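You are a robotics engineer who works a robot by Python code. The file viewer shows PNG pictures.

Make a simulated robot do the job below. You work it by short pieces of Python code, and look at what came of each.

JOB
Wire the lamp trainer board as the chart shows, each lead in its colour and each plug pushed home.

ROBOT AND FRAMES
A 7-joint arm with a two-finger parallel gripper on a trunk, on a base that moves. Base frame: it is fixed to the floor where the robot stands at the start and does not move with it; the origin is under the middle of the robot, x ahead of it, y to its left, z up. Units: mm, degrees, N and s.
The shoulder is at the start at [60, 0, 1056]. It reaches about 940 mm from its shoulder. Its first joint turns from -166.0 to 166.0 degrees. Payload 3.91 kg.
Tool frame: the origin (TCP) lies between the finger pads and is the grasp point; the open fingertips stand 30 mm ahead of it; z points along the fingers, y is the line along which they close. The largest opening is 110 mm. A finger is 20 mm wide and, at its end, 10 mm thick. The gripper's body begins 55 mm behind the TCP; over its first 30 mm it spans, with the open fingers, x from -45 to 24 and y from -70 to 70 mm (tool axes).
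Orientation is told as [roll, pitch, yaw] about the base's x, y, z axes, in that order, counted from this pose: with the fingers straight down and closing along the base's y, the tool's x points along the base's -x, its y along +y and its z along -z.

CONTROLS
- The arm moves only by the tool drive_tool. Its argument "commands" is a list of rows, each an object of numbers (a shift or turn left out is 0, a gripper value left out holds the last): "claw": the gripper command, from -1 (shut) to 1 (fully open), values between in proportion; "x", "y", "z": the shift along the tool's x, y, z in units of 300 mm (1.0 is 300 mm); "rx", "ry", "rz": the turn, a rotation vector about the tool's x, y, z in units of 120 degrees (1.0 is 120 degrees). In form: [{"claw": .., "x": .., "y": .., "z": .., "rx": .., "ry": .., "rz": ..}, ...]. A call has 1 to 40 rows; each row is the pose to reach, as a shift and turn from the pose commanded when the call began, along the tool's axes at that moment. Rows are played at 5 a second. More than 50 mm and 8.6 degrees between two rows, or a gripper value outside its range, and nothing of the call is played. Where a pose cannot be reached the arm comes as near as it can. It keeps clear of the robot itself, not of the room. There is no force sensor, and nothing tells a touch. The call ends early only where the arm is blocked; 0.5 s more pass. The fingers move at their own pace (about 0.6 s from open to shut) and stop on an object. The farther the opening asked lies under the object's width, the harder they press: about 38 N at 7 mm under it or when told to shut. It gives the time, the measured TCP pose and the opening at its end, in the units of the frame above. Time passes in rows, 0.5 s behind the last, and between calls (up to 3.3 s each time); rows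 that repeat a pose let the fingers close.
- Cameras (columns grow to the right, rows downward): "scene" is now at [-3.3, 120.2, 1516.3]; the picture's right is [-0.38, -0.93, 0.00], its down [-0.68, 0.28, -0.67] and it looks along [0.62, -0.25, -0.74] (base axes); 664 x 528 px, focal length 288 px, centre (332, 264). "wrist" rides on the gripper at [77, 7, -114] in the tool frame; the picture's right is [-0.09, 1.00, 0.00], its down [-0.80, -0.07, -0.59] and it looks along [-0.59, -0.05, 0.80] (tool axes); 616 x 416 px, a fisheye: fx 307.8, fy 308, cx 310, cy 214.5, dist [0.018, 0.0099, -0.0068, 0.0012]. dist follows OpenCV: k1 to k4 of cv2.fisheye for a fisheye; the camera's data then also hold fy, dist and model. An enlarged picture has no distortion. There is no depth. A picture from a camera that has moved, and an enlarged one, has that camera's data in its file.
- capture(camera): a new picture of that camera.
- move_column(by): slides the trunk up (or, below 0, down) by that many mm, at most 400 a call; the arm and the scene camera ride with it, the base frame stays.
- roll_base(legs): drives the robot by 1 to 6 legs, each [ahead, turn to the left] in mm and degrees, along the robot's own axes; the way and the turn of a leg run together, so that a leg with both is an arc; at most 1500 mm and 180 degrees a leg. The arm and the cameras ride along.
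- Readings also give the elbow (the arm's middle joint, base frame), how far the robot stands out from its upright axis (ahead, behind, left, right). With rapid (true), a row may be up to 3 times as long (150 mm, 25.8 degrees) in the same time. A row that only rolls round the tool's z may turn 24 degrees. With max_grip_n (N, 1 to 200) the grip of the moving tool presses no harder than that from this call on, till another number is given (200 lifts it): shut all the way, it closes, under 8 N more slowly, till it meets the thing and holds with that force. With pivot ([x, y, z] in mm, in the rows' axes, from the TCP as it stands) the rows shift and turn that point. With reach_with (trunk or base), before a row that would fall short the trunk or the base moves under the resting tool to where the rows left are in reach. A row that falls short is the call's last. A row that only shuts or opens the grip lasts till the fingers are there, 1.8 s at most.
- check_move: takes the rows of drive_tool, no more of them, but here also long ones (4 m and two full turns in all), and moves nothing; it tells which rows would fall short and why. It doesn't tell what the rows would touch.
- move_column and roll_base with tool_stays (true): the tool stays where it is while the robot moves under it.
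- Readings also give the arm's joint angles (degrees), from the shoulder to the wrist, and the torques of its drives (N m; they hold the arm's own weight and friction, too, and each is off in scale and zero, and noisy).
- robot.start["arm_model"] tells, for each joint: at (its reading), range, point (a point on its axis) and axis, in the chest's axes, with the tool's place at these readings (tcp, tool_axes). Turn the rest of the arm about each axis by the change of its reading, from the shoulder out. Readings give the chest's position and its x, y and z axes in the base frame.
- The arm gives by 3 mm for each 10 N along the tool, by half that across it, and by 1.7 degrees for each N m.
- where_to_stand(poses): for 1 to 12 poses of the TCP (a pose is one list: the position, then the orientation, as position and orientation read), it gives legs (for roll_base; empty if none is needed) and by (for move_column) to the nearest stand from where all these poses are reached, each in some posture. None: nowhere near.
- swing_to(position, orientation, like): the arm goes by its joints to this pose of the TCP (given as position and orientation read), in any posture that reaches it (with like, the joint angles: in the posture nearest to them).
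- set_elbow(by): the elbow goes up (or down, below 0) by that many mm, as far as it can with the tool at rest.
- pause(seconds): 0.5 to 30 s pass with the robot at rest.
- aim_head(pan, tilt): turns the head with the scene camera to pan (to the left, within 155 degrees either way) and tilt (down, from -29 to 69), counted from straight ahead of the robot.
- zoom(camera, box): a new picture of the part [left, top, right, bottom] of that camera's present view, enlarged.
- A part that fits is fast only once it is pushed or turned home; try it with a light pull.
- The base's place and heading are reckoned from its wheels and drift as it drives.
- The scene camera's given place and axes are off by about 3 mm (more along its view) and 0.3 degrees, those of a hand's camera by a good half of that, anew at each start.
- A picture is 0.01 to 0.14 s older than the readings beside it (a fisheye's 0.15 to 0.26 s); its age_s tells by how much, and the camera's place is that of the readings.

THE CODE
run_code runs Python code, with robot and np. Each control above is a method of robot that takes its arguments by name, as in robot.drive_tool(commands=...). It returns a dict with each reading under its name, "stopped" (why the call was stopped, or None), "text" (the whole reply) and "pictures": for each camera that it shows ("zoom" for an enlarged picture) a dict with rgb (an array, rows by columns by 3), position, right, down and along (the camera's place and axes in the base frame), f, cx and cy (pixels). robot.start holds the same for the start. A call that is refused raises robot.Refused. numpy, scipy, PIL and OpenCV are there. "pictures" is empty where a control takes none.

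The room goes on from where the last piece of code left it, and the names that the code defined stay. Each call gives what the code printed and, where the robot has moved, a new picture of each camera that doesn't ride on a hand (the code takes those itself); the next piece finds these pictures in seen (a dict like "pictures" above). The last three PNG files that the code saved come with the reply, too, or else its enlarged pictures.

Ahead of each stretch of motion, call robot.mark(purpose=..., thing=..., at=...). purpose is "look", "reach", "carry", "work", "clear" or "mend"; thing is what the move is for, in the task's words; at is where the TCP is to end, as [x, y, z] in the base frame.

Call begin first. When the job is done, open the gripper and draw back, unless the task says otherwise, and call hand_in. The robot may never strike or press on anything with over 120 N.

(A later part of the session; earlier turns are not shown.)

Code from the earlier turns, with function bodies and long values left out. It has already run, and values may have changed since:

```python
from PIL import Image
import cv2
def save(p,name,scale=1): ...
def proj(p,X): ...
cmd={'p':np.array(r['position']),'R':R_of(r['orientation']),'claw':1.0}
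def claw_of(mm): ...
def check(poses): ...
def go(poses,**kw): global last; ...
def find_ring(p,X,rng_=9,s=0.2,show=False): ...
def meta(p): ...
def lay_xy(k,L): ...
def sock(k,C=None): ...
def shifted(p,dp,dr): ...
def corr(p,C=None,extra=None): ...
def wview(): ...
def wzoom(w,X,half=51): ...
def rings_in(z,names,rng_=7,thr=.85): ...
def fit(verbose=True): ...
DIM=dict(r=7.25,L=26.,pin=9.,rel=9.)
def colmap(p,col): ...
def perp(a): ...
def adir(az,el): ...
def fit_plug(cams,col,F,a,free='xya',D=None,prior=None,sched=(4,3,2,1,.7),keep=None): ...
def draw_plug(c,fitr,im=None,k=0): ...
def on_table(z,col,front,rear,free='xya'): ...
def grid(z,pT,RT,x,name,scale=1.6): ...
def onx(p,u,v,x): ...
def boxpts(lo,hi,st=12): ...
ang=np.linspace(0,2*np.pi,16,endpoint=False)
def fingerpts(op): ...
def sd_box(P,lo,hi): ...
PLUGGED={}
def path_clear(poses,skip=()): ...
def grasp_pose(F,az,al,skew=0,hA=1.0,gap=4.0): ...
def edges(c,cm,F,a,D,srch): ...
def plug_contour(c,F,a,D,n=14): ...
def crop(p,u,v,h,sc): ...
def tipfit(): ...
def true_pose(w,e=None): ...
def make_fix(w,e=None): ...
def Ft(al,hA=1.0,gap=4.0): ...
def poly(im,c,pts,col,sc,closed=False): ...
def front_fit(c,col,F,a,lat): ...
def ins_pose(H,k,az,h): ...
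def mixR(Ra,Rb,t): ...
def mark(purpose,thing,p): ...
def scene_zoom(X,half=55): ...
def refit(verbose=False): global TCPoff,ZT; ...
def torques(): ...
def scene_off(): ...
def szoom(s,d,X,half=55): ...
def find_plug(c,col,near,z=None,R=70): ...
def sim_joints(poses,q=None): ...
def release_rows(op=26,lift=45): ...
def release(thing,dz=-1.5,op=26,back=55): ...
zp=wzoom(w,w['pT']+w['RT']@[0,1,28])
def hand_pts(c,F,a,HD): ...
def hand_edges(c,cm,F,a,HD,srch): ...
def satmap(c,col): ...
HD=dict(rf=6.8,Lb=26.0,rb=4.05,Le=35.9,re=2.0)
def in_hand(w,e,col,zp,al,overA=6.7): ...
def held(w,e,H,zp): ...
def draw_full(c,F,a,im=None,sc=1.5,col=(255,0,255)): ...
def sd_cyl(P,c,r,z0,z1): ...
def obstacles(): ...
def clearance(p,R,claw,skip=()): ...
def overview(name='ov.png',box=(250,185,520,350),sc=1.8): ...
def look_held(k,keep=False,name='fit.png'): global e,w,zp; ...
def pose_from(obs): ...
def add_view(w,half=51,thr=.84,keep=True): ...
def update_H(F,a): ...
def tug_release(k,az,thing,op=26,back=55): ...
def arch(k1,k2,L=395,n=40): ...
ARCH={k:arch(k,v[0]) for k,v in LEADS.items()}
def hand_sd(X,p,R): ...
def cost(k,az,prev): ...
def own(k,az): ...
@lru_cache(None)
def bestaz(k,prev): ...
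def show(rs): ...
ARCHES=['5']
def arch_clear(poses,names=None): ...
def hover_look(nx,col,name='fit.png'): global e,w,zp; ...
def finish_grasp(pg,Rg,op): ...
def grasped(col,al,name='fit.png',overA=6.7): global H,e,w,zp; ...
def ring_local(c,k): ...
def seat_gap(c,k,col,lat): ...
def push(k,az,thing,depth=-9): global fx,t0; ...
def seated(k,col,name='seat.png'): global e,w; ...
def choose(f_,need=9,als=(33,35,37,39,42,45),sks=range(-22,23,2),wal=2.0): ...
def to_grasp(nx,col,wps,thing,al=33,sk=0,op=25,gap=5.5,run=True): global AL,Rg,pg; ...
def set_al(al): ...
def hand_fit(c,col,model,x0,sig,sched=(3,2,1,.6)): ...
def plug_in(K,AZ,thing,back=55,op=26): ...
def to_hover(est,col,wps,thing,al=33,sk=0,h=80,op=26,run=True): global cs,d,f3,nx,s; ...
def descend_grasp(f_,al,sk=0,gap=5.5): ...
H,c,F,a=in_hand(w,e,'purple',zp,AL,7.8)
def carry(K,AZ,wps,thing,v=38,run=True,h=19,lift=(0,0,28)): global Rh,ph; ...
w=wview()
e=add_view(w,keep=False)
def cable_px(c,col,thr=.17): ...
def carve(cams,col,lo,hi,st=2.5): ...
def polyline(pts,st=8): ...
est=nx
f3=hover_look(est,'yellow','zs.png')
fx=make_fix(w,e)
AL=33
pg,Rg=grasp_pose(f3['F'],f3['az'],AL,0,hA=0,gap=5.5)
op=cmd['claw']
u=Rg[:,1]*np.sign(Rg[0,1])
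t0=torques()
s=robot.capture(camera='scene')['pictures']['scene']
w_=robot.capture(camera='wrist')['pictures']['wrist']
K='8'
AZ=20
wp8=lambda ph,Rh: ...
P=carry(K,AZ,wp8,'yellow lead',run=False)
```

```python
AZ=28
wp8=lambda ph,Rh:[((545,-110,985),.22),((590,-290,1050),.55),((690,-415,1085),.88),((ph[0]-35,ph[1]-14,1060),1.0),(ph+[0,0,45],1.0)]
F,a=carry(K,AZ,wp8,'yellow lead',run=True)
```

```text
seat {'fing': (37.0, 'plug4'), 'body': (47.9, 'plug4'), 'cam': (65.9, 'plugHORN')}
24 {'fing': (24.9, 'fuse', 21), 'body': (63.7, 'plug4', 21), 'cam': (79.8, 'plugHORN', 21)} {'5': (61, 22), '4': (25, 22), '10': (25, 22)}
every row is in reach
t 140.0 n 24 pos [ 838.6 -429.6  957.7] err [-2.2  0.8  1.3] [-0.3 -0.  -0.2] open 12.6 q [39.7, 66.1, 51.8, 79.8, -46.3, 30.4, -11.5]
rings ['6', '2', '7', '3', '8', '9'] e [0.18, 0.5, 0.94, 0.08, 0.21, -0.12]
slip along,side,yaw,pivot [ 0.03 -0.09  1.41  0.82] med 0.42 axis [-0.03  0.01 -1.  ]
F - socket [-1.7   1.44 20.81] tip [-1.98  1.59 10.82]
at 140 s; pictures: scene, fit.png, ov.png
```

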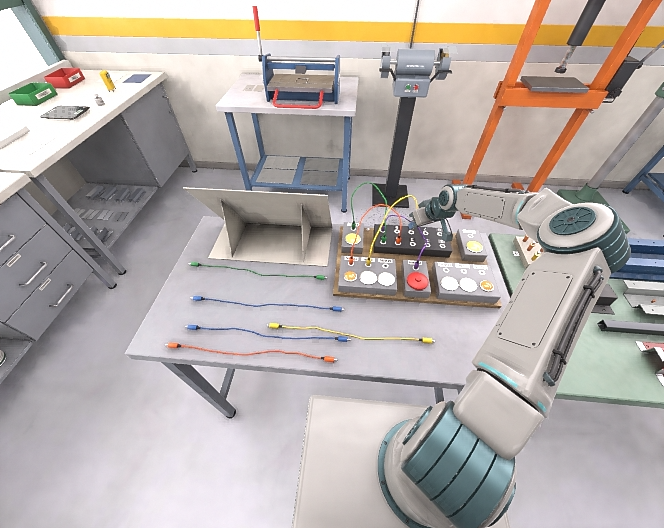

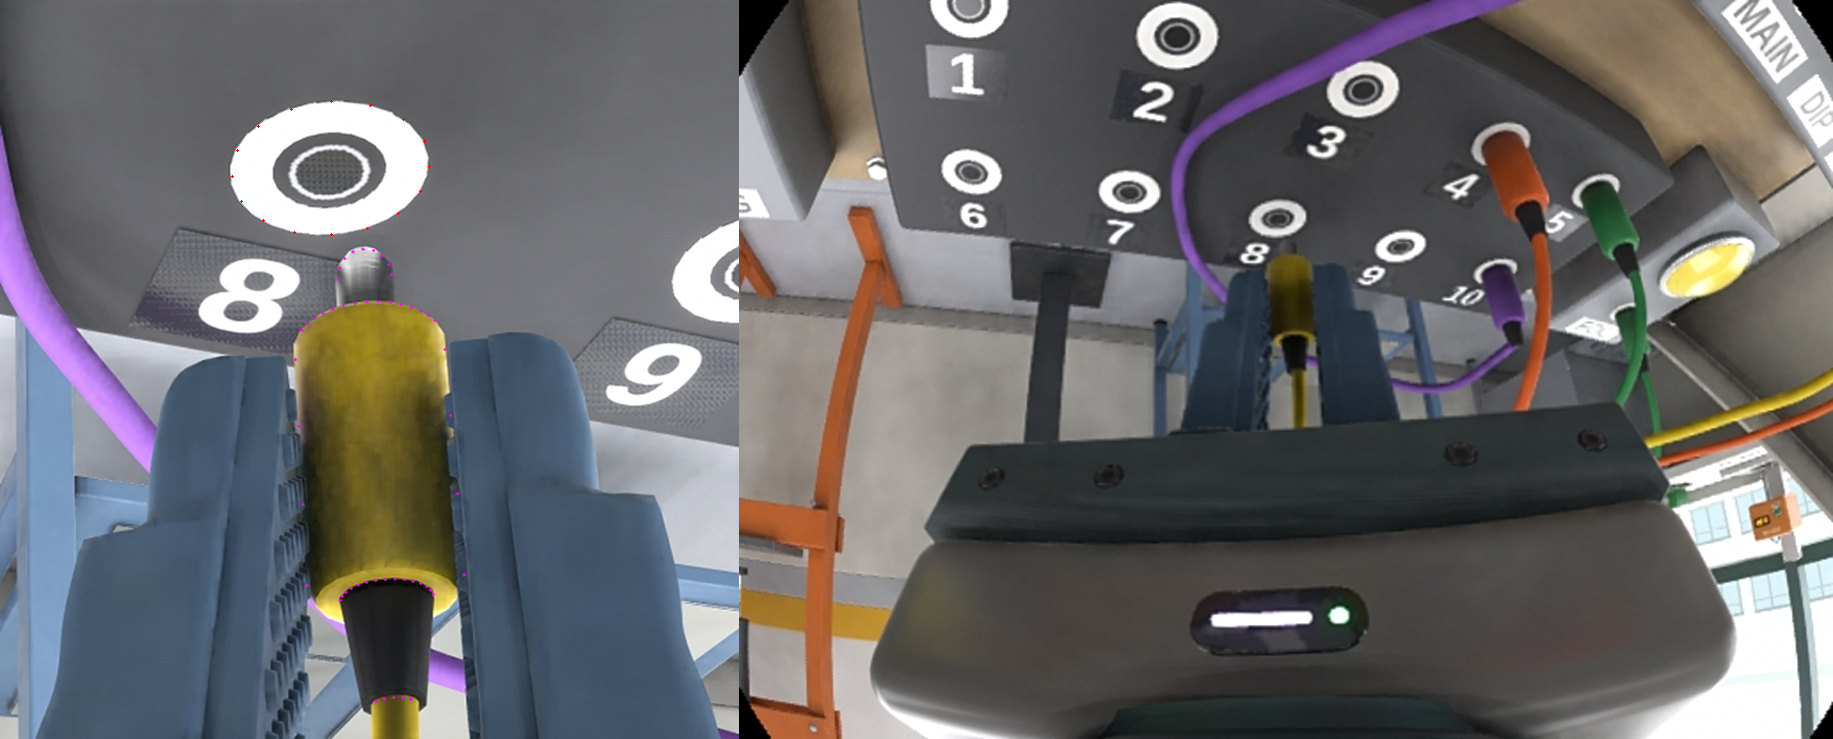

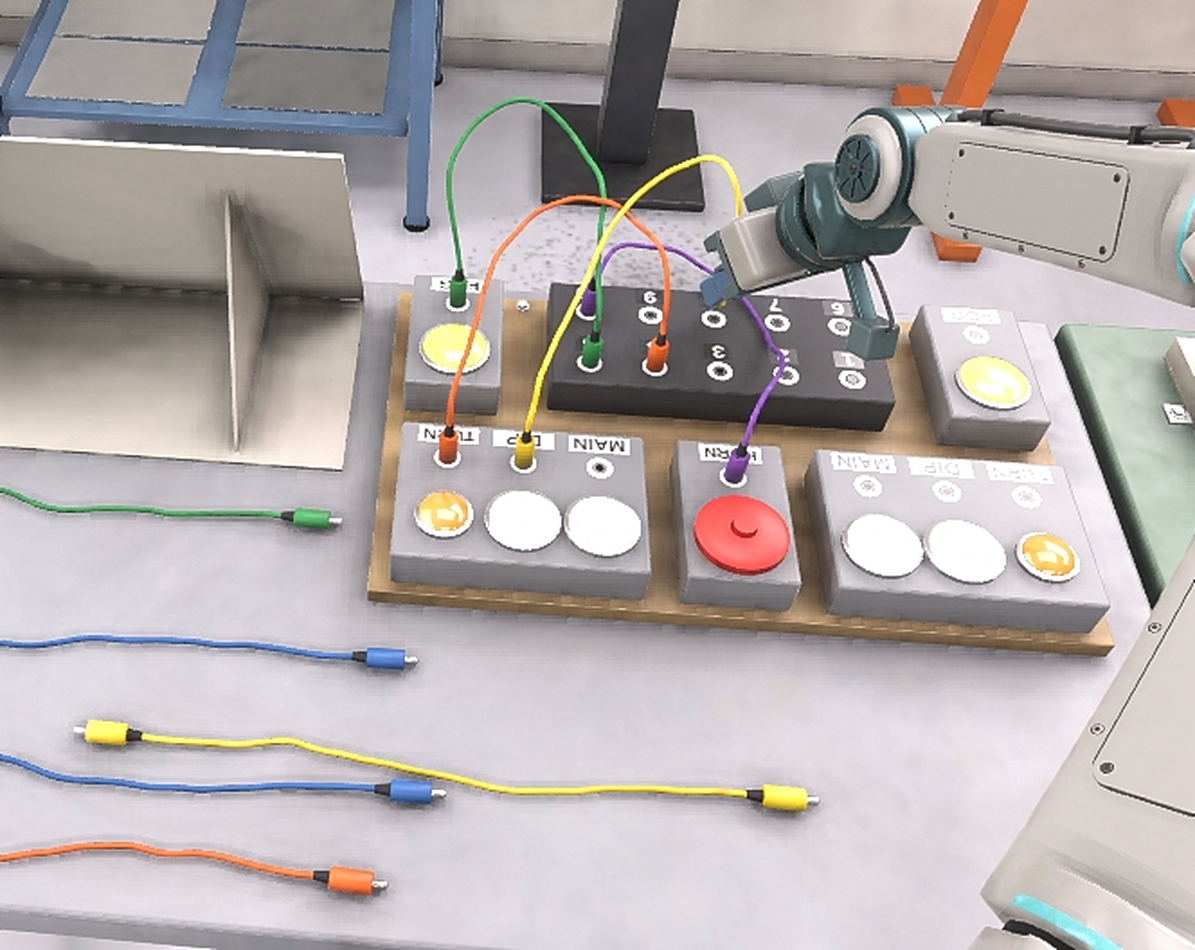

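```python
g=plug_in(K,AZ,'yellow lead',back=55,op=25)
print(g); overview()
```

```text
cmd-true [ 1.28 -1.36 -1.89] [ 0.01 -0.2   0.2 ]
t 141.9 n 8 pos [ 838.5 -430.8  937.7] err [-3.   0.6 11.4] [ 0.6 -0.8  0.2] open 12.6 q [39.5, 67.8, 50.2, 80.3, -48.3, 26.1, -11.5]
torque change [ 0.1  9.5 -6.   2.1 -0.5  0.9 -0.1]
rings ['1', '6', '2', '7', '9'] e [-0.18, 0.58, -0.64, 0.19, 0.19, 0.24]
slip along,side,yaw,pivot [-0.14  0.2   0.44  1.04] med 0.43 axis [-0.01  0.01 -1.  ]
F - socket [-0.11 -0.09  0.77] tip [-0.17  0.02 -9.23]
SEAT 8 gap 0.72 side -0.32 med 0.71 ring shift [-0. -0.  0.]
NOT SEATED, holding
None
at 142 s; pictures: scene, fit.png, ov.png
```

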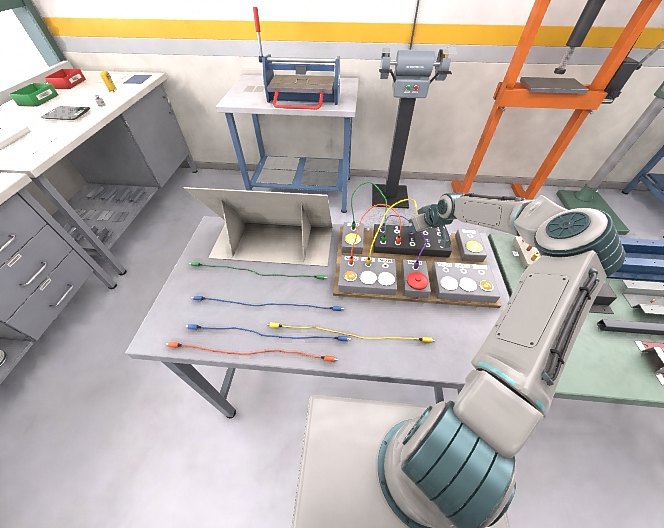

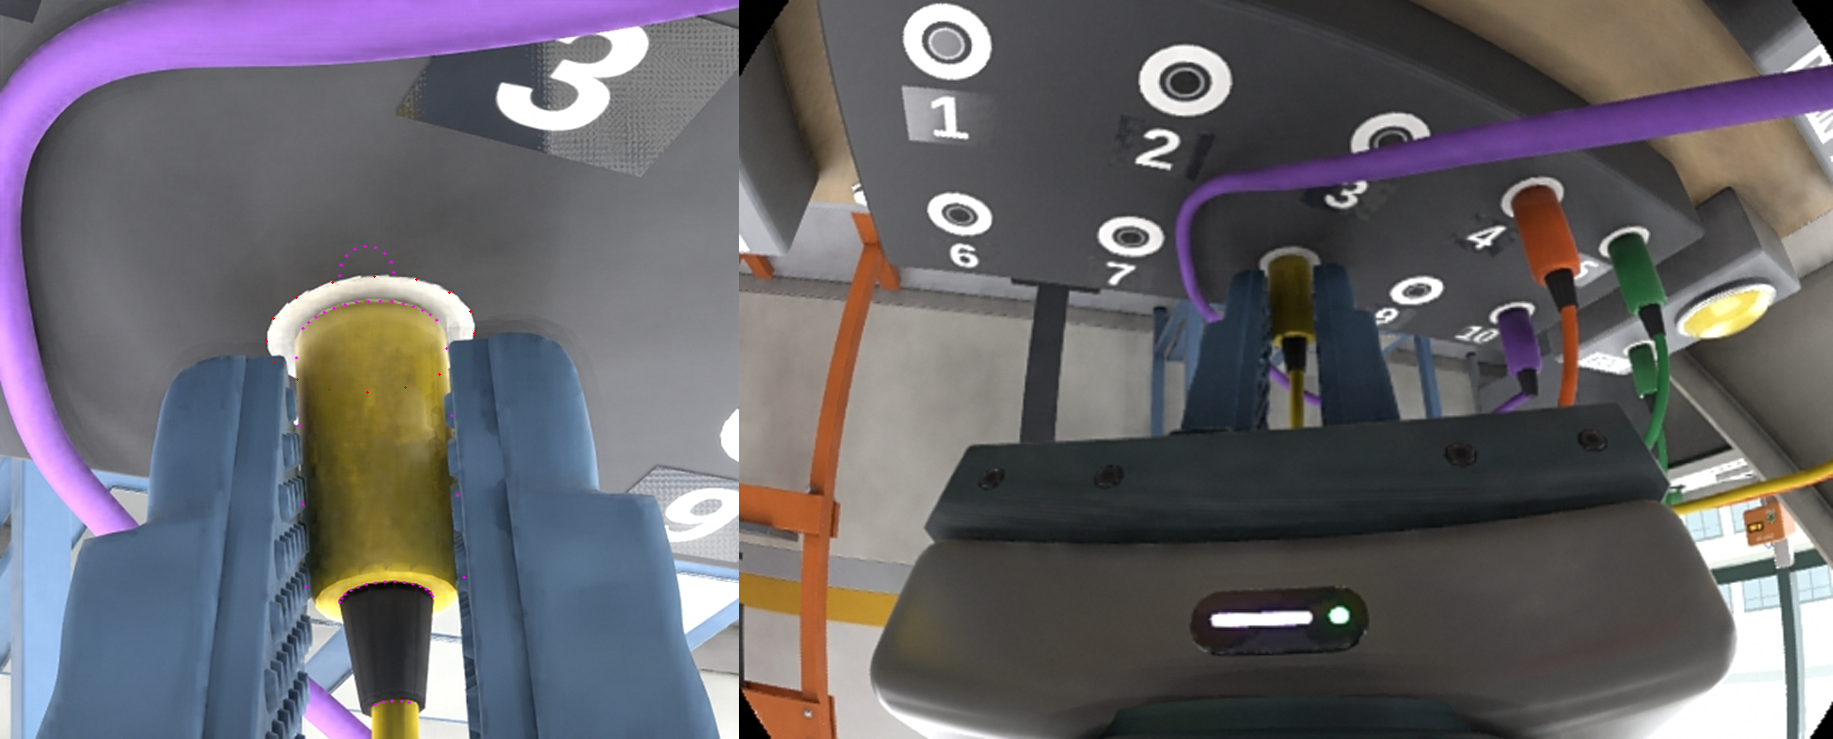

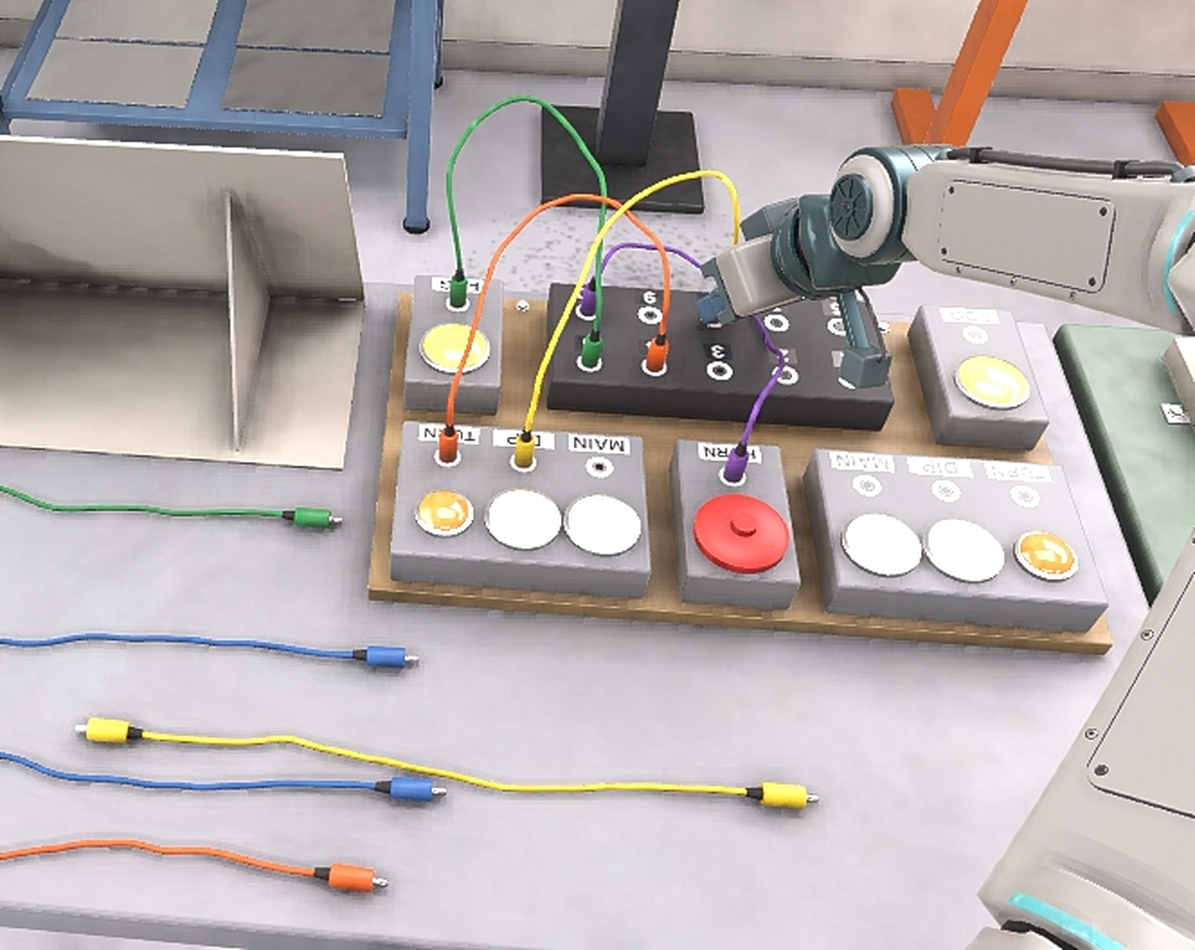

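```python
w=wview();e=add_view(w,keep=False);z=wzoom(w,sock('8')+[0,0,4],half=34);c=corr(z,extra=e)
X,g_=seat_gap(c,'8','yellow',w['RT'][:,1])
im=cv2.resize(z['rgb'],None,fx=2,fy=2,interpolation=cv2.INTER_CUBIC)
im2=im.copy()
for t in ang:
    for r_,colr in ((9.55,(255,0,0)),(7.0,(0,0,255))):
        uv=(proj(c,sock('8')+r_*np.array([np.cos(t),np.sin(t),0]))+.5)*2-.5;cv2.circle(im2,(int(round(uv[0])),int(round(uv[1]))),2,colr,-1)
save(np.hstack([im[200:900],im2[200:900]]),'z.png');print(DIM)
```

```text
rings ['1', '6', '2', '7', '9'] e [-0.18, 0.58, -0.64, 0.19, 0.19, 0.24]
SEAT 8 gap 0.69 side -0.35 med 0.68 ring shift [-0.  0.  0.]
{'r': 6.85, 'L': 25.9, 'pin': 10.0, 'rel': 9.0}
at 142 s; pictures: none, as the robot has not moved
```

View z.png

```text
The path z.png is not an absolute path, it should start with `/`. Maybe you meant /z.png?
```

```python
import os;print(os.getcwd(),os.path.exists('z.png'),im.shape)
Image.fromarray(np.hstack([im[150:900],im2[150:900]])).resize((1848,562)).save('z2.png')
```

```text
/workdir/runs/start0 True (1232, 1232, 3)
at 142 s; pictures: z2.png
```

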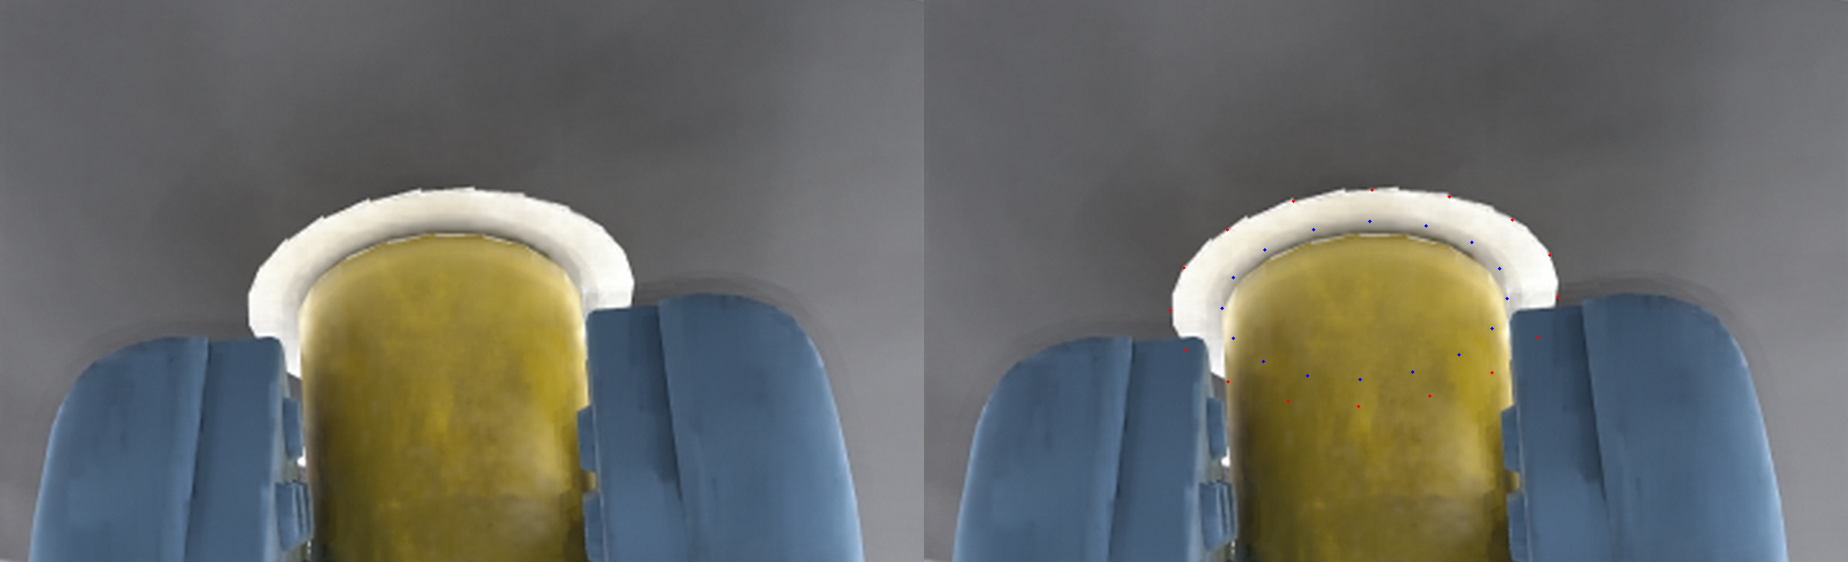

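```python
p_,R_=fx(*ins_pose(H,K,AZ,-13.5));p_=p_-adir(AZ,0)*1.0
mark('work','yellow lead',p_);go([(p_,R_,-1.0)]*2);print('torque change',torques()-t0)
F,a=look_held(K);X,g_=seat_gap(corr(zp,extra=e),K,H['col'],w['RT'][:,1])
```

```text
t 142.3 n 2 pos [ 838.1 -430.8  937.5] err [-2.5  1.  15.7] [ 0.4 -1.1 -0.1] open 12.6 q [39.4, 67.6, 49.8, 80.7, -48.6, 25.1, -11.0]
torque change [-0.1 12.8 -8.1  4.2 -0.5  1.8 -0. ]
rings ['1', '6', '2', '7', '9'] e [0.9, 0.8, -0.96, -0.07, 0.34, 0.18]
slip along,side,yaw,pivot [-0.16  0.22  0.68  1.12] med 0.4 axis [-0.    0.01 -1.  ]
F - socket [-0.1  -0.07  0.75] tip [-0.12  0.05 -9.25]
SEAT 8 gap 0.64 side -0.31 med 0.67 ring shift [-0.  0.  0.]
at 142 s; pictures: scene, fit.png
```

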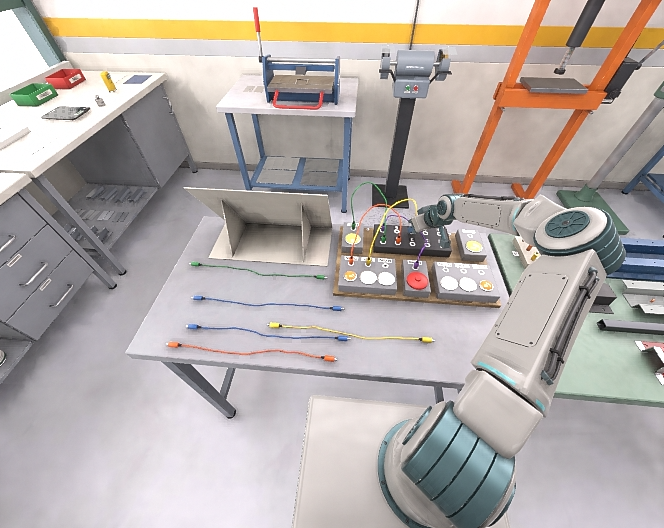

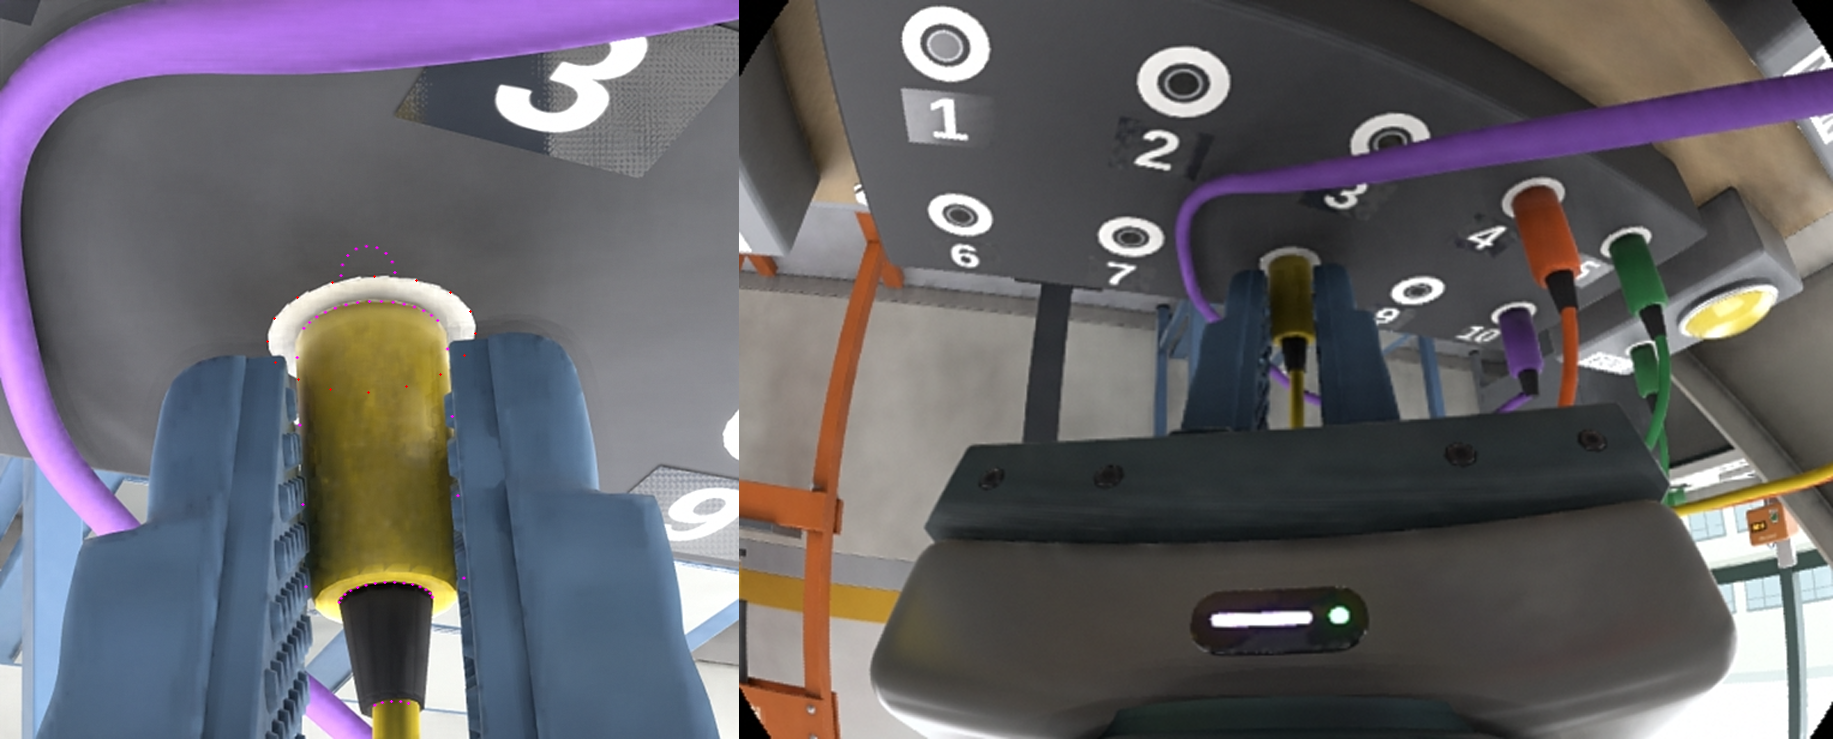

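```python
p1,R1=fx(*ins_pose(H,K,AZ,3.5));p0,_=fx(*ins_pose(H,K,AZ,-2))
mark('work','yellow lead',p1);go([(p0,R1,-1.0),(p1,R1,-1.0)]);print('torque change',torques()-t0)
F,a=look_held(K);X,g_=seat_gap(corr(zp,extra=e),K,H['col'],w['RT'][:,1])
```

```text
t 143.0 n 2 pos [ 840.9 -431.3  936.5] err [-0.6  0.1 -2.3] [0.  0.4 0. ] open 12.6 q [39.1, 67.2, 49.9, 80.1, -47.8, 27.2, -11.3]
torque change [-0.7 -1.5  1.6 -1.7  0.  -0.9 -0.1]
rings ['1', '6', '2', '7', '9'] e [-0.75, 0.09, -0.91, 0.26, -0.62, -0.02]
slip along,side,yaw,pivot [-0.16  0.22  0.72  1.26] med 0.34 axis [-0.02  0.01 -1.  ]
F - socket [-0.15 -0.06  0.76] tip [-0.32  0.02 -9.24]
SEAT 8 gap 0.86 side -0.41 med 0.69 ring shift [-0.1  0.   0. ]
at 143 s; pictures: scene, fit.png
```

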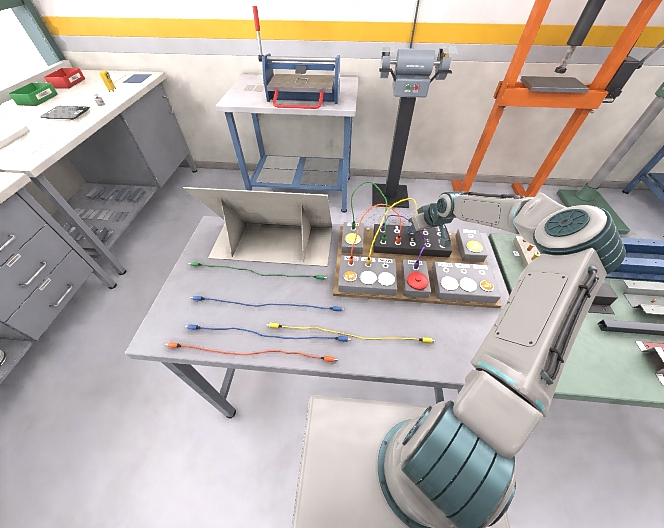

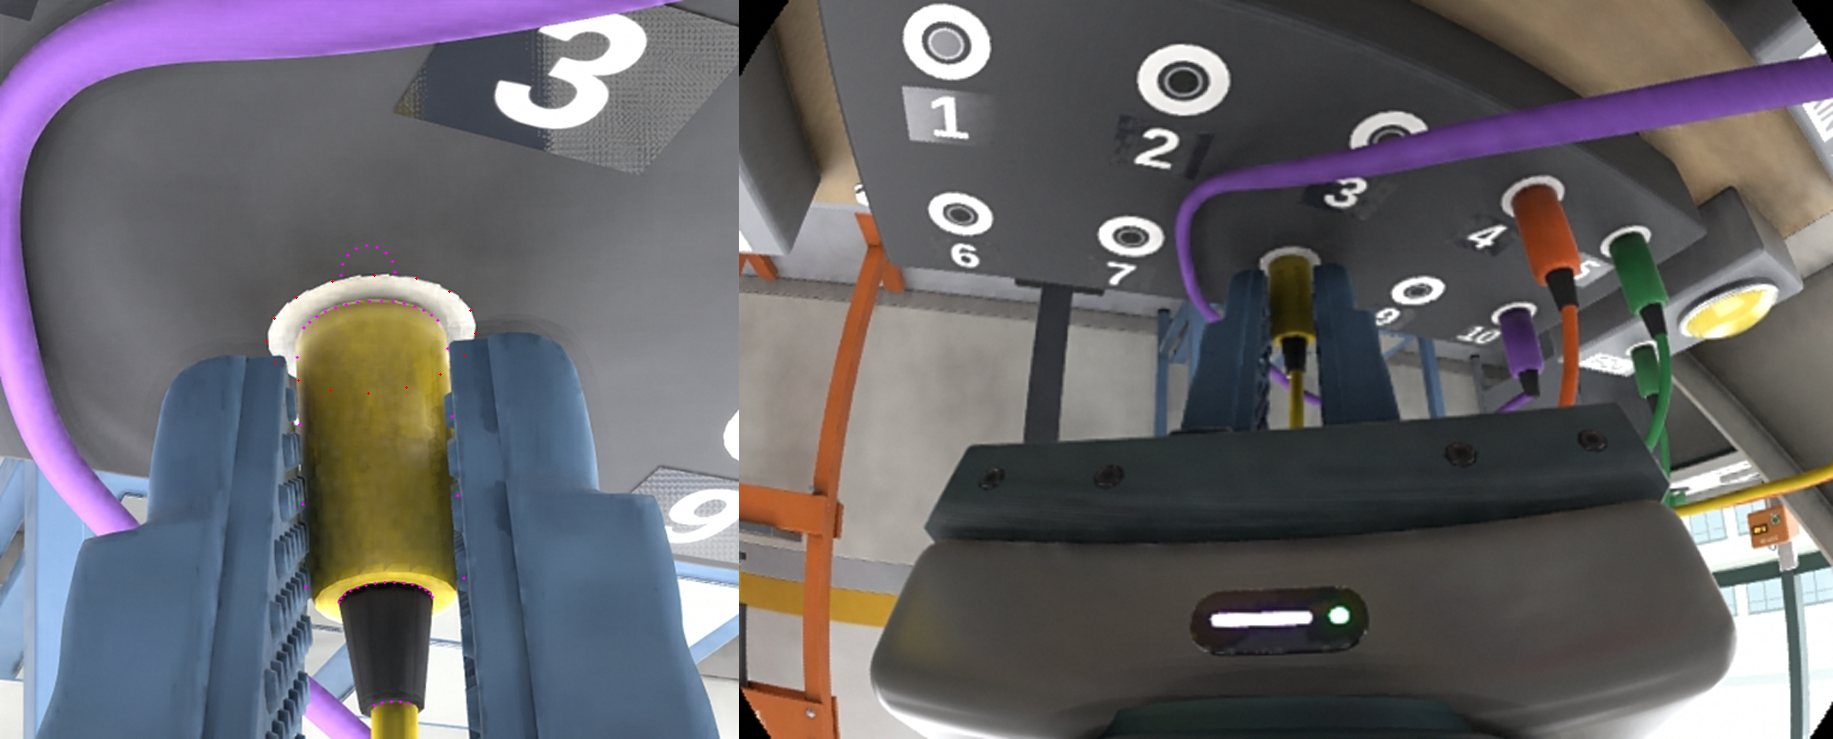

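```python
ims=[]
for k,col in (('8','yellow'),('4','orange'),('5','green'),('10','purple')):
    z=wzoom(w,sock(k)+[0,0,14],half=51);c=corr(z,extra=e);v=sock(k)-c['position'];lat=np.cross([0,0,1.],v);lat/=np.linalg.norm(lat)
    X,g_=seat_gap(c,k,col,lat)
    im=draw_full(c,X,np.array([0,0,-1.]),sc=1.0);ims.append(cv2.resize(im,(616,616)))
Image.fromarray(np.vstack([np.hstack(ims[:2]),np.hstack(ims[2:])])).save('cmp.png')
print(HD)
```

```text
SEAT 8 gap 0.81 side -0.42 med 0.62 ring shift [-0.1 -0.   0. ]
SEAT 4 gap 0.12 side 0.0 med 0.5 ring shift [0.1 0.2 0. ]
SEAT 5 gap -0.03 side 0.18 med 1.19 ring shift [0.1 0.  0. ]
SEAT 10 gap -0.08 side 0.13 med 1.51 ring shift [-0.  -0.1  0. ]
{'rf': 6.8, 'Lb': 25.9, 'rb': 4.05, 'Le': 35.9, 're': 2.0}
at 143 s; pictures: cmp.png
```

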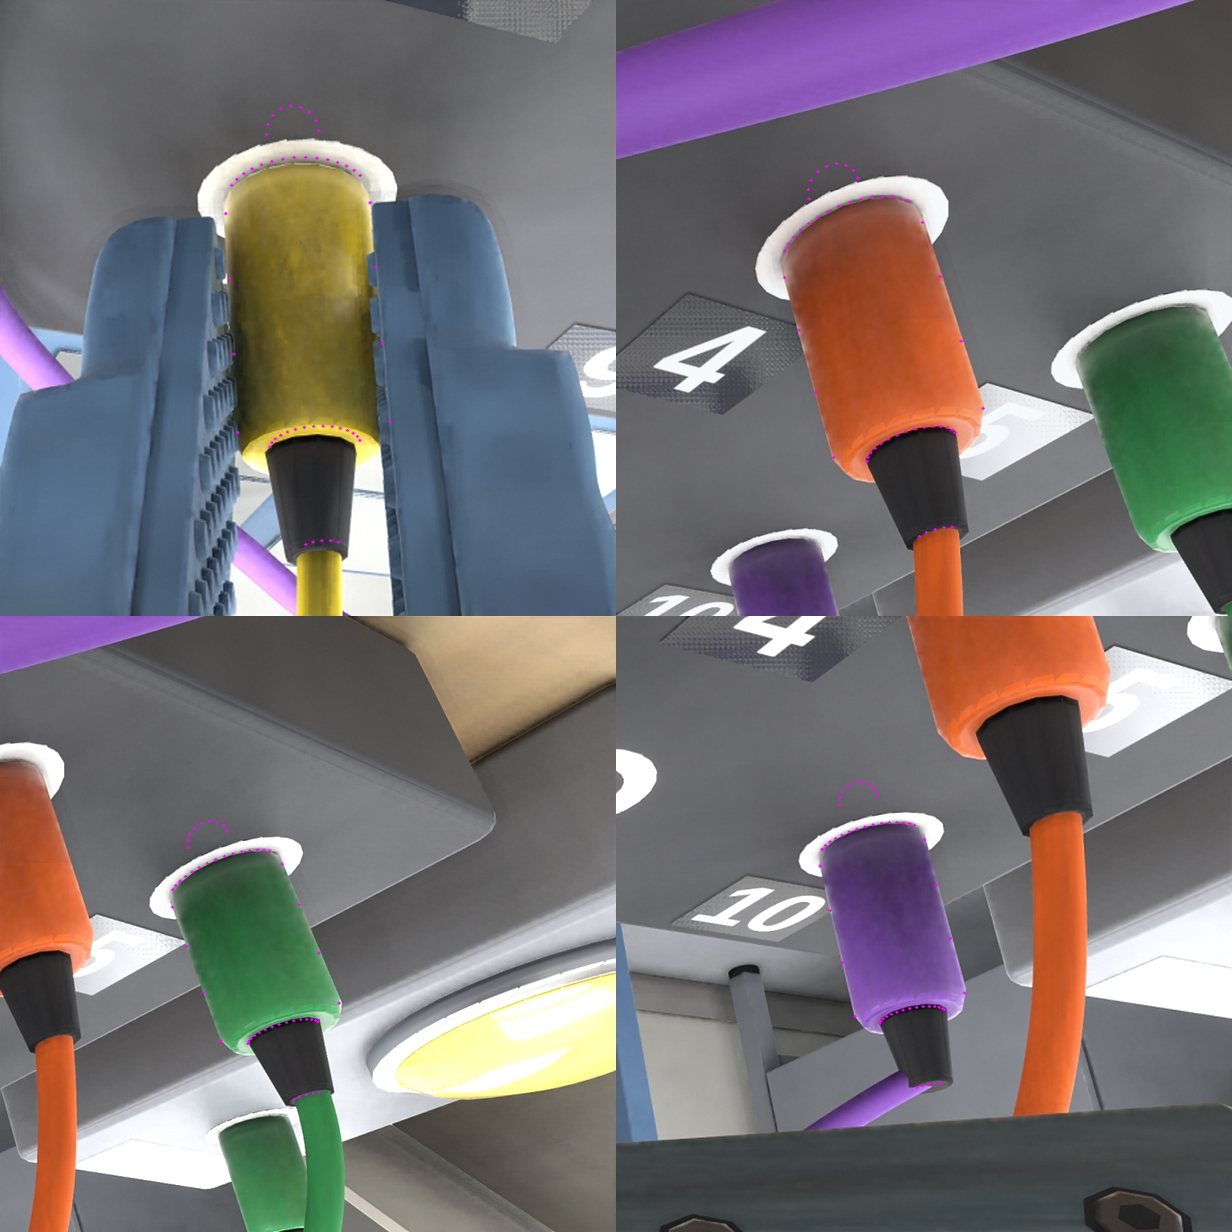

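```python
pT,RT=true_pose(w,e);print('finger corners over box',[round((pT+RT@[10,y,30])[2]-sock('8')[2],1) for y in (-16,-7,7,16)])
P=[(fx(*ins_pose(H,K,AZ,h))[0]-adir(AZ,0)*(0 if h>-10 else 1.0),fx(*ins_pose(H,K,AZ,h))[1],-1.0) for h in (-8,-17,-23,-23)]
mark('work','yellow lead',P[-1][0]);go(P);print('torque change',torques()-t0)
F,a=look_held(K);X,g_=seat_gap(corr(zp,extra=e),K,H['col'],w['RT'][:,1])
```

```text
finger corners over box [np.float64(6.7), np.float64(6.8), np.float64(7.0), np.float64(7.1)]
t 144.0 n 4 pos [ 839.6 -431.   934.4] err [-1.   0.8 22.1] [ 0.9 -2.1 -0. ] open 12.6 q [39.8, 68.3, 50.1, 81.1, -50.5, 23.8, -9.9]
torque change [ -0.3  19.8 -12.3   6.6  -0.4   3.8  -0.1]
rings ['1', '6', '2', '7', '3', '9'] e [-1.21, -0.48, 1.39, 0.01, 0.11, -0.13]
slip along,side,yaw,pivot [-2.06  0.2   0.7   1.58] med 0.41 axis [ 0.01  0.01 -1.  ]
F - socket [0.03 0.02 0.5 ] tip [ 0.11  0.14 -9.5 ]
SEAT 8 gap 0.37 side -0.2 med 0.65 ring shift [-0.  0.  0.]
at 144 s; pictures: scene, fit.png
```

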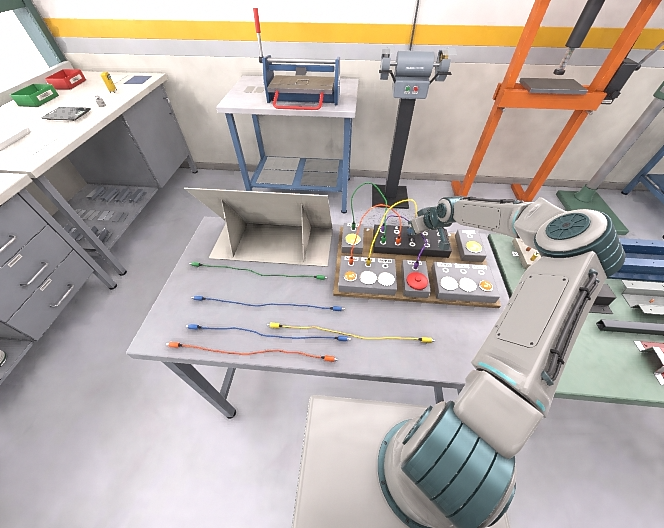

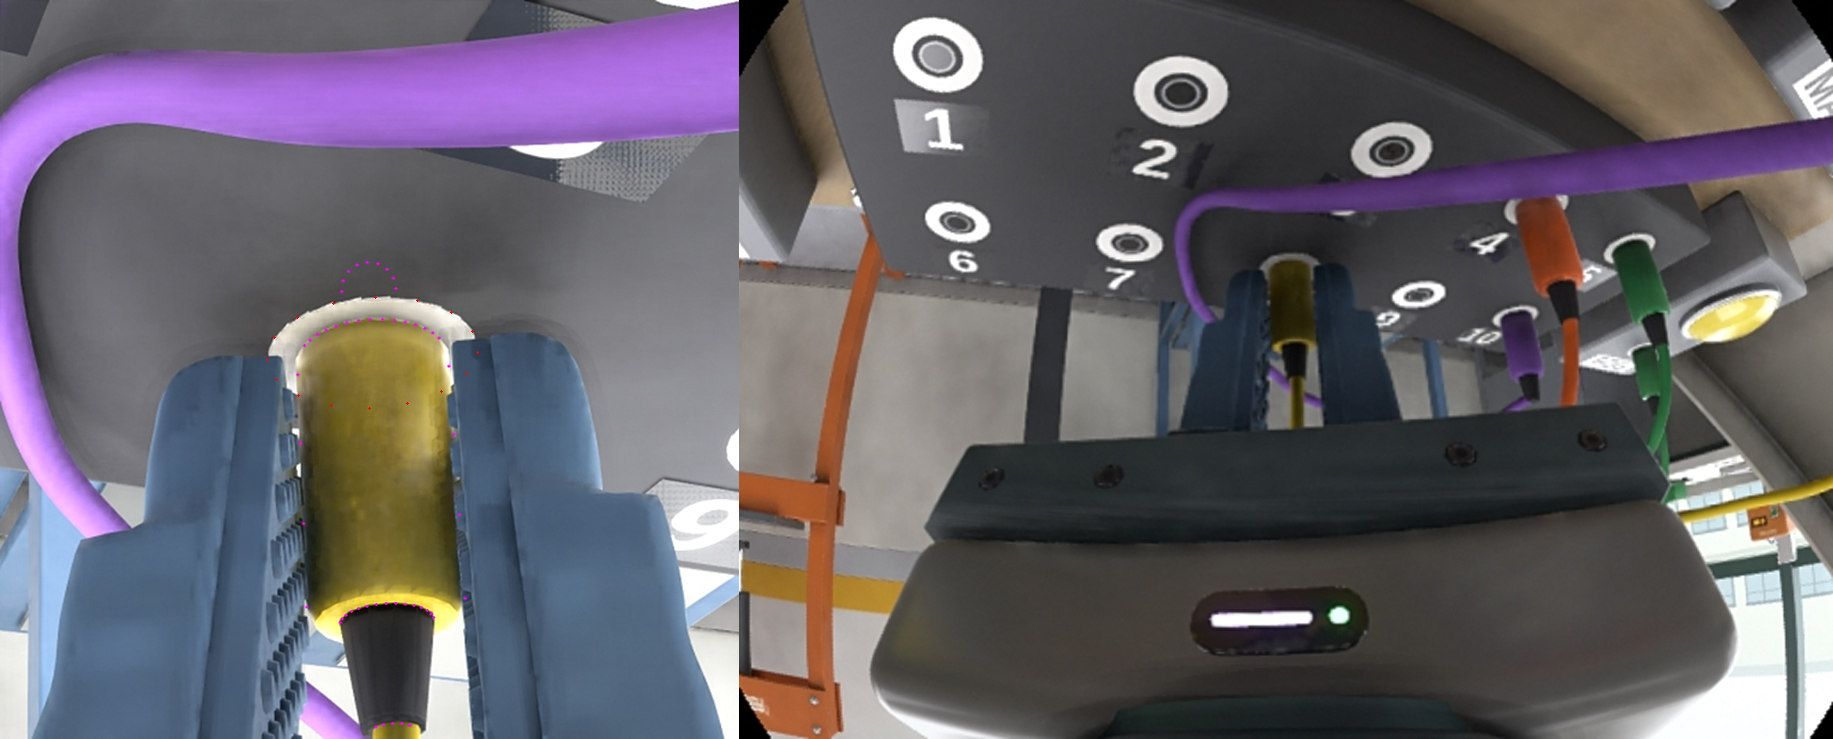

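```python
update_H(F,a)
p_,R_=fx(*ins_pose(H,K,AZ,-9));c_=claw_of(25)
p1,R1=fx(*ins_pose(H,K,AZ,4.0));p0,_=fx(*ins_pose(H,K,AZ,-1));p2,_=fx(*ins_pose(H,K,AZ,1.5))
P=[(p_,R1,-1.0),(p0,R1,-1.0),(p1,R1,-1.0),(p1,R1,c_),(p2-R1[:,2]*15,R1,c_),(p2-R1[:,2]*47,R1,c_),(p2-R1[:,2]*55,R1,c_)]
print(path_clear(P[4:]),arch_clear(P))
mark('clear','yellow lead',P[-1][0]);go(P);PLUGGED[K]='yellow';ARCHES.append('8')
print(seated(K,'yellow'));overview()
```

```text
{'fing': (16.1, 'fuse', 0), 'body': (57.8, 'plug4', 0), 'cam': (68.3, 'plugHORN', 0)} {'5': (61, 2), '4': (19, 0), '10': (9, 0)}
t 146.1 n 7 pos [ 812.6 -447.1  980.9] err [-1.4 -1.2  0.9] [ 0.2  0.1 -0.1] open 24.3 q [45.1, 61.3, 52.5, 88.3, -47.8, 25.2, -10.4]
rings ['FOGb', '1', '6', 'MAINa', '2', '7', '9'] e [0.77, 2.09, 0.43, 0.03, -0.17, 0.03]
SEAT 8 gap 0.7 side -0.03 med 0.56 ring shift [0. 0. 0.]
0.7035458115134852
at 146 s; pictures: scene, seat.png, ov.png
```

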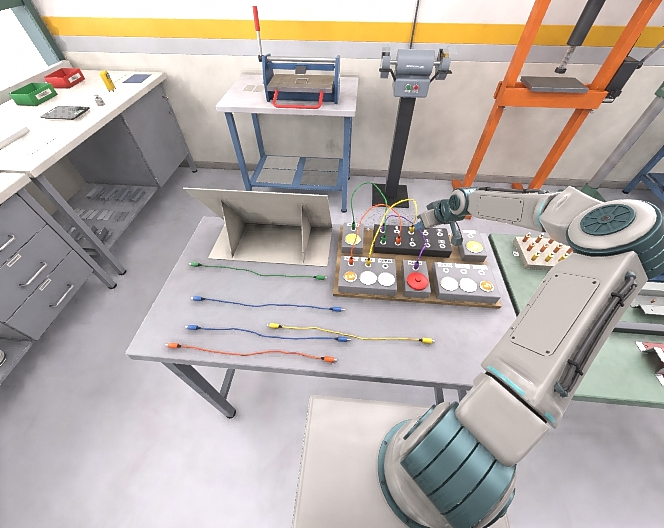

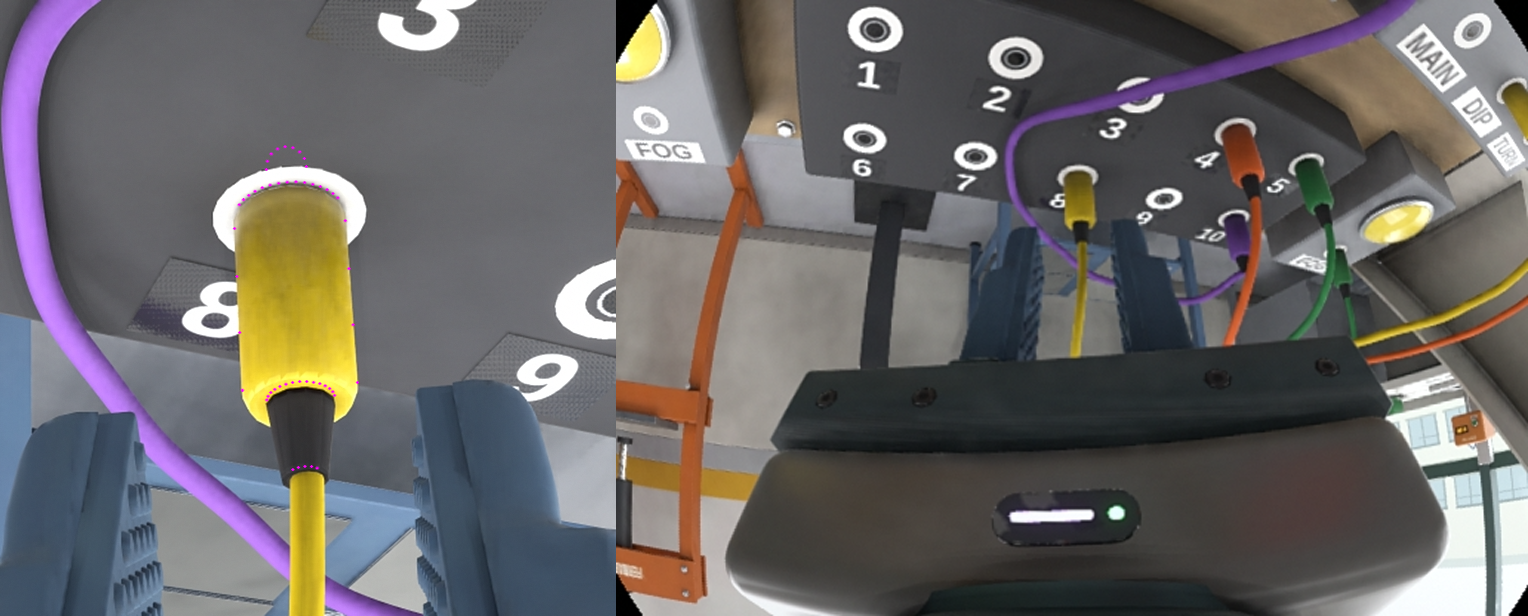

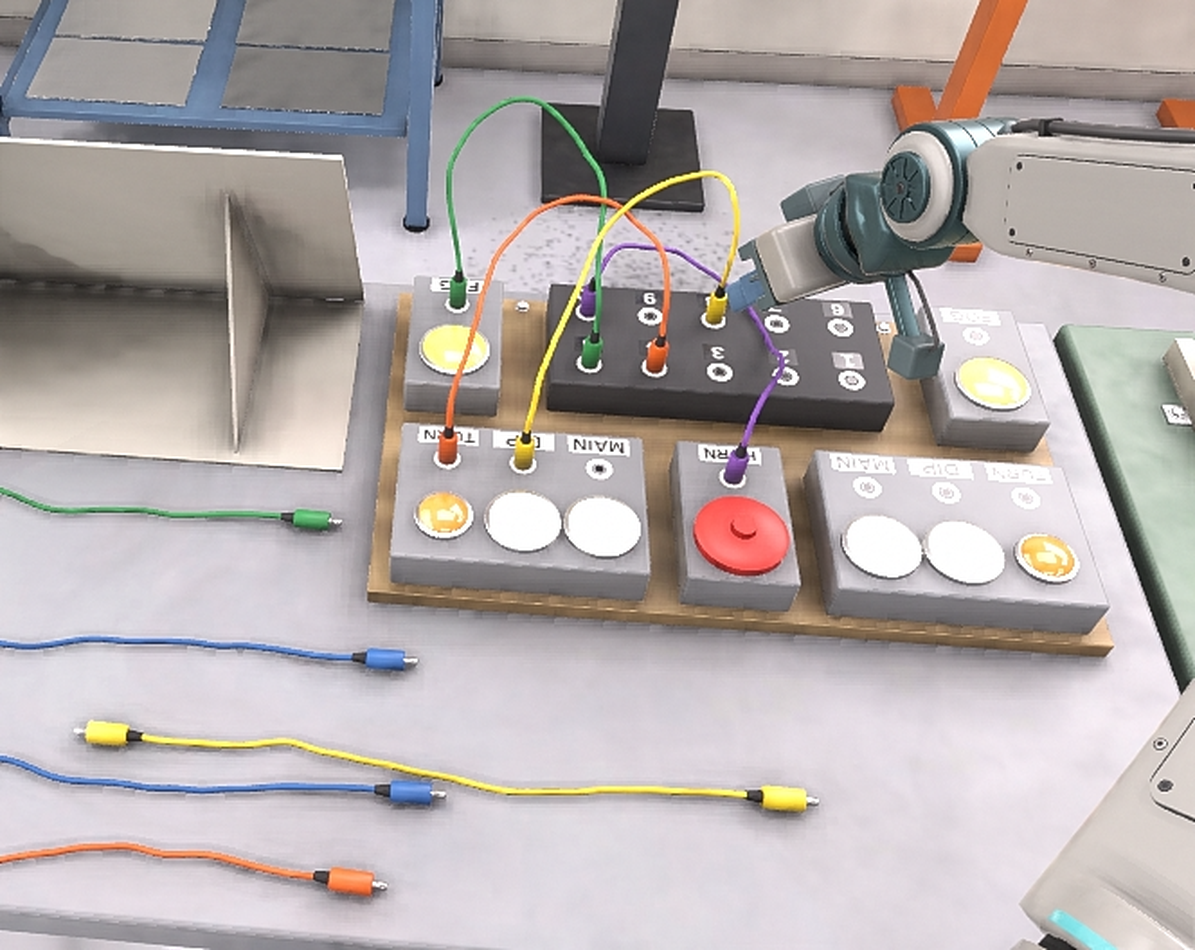

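```python
s,d=scene_off()
cs=shifted(corr(robot.zoom(camera='scene',box=[335,180,455,290])['pictures']['zoom']),-d,np.zeros(3));cw=corr(w,extra=e)
Xp=carve([cs,cw],'purple',(680,-500,900),(930,-300,1010),st=2.0)
print(len(Xp))
for x0 in range(690,930,15):
    m=(Xp[:,0]>=x0)&(Xp[:,0]<x0+15)&(Xp[:,1]<-400)
    if m.sum(): print(x0,m.sum(),np.median(Xp[m],0),Xp[m].min(0),Xp[m].max(0))
im=cv2.resize(cs['rgb'],None,fx=2,fy=2,interpolation=cv2.INTER_CUBIC)
for j in ARCHES:
    for X in ARCH[j]:
        uv=(proj(cs,X)+.5)*2-.5;cv2.circle(im,(int(uv[0]),int(uv[1])),2,(255,0,255),-1)
Image.fromarray(im).save('arch.png')
```

```text
2880
690 14 [ 704. -427.  962.] [ 702. -430.  958.] [ 704. -424.  966.]
705 83 [ 712. -432.  962.] [ 706. -438.  956.] [ 718. -426.  970.]
720 96 [ 727. -438.  962.] [ 720. -446.  954.] [ 734. -432.  968.]
735 75 [ 742. -446.  958.] [ 736. -450.  950.] [ 748. -440.  964.]
750 89 [ 758. -450.  952.] [ 750. -456.  944.] [ 764. -426.  990.]
765 71 [ 772. -454.  944.] [ 766. -458.  936.] [ 778. -420.  992.]
780 67 [ 788. -458.  932.] [ 780. -462.  924.] [ 794. -454.  940.]
795 76 [ 802. -458.  922.] [ 796. -462.  914.] [ 808. -410.  984.]
810 73 [ 816. -460.  912.] [ 810. -462.  904.] [ 824. -402.  980.]
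825 69 [ 832. -460.  904.] [ 826. -462.  900.] [ 838. -458.  910.]
840 94 [ 848. -458.  904.] [ 840. -462.  900.] [ 854. -410.  954.]
855 122 [ 862. -452.  906.] [ 856. -458.  900.] [ 868. -402.  952.]
870 158 [ 879. -420.  928.] [ 870. -452.  900.] [ 884. -402.  946.]
885 298 [ 892. -420.  916.] [ 886. -436.  900.] [ 898. -402.  936.]
900 320 [ 906. -412.  910.] [ 900. -430.  900.] [ 914. -402.  924.]
915 95 [ 918. -408.  904.] [ 916. -420.  900.] [ 928. -402.  914.]
at 146 s; pictures: arch.png
```

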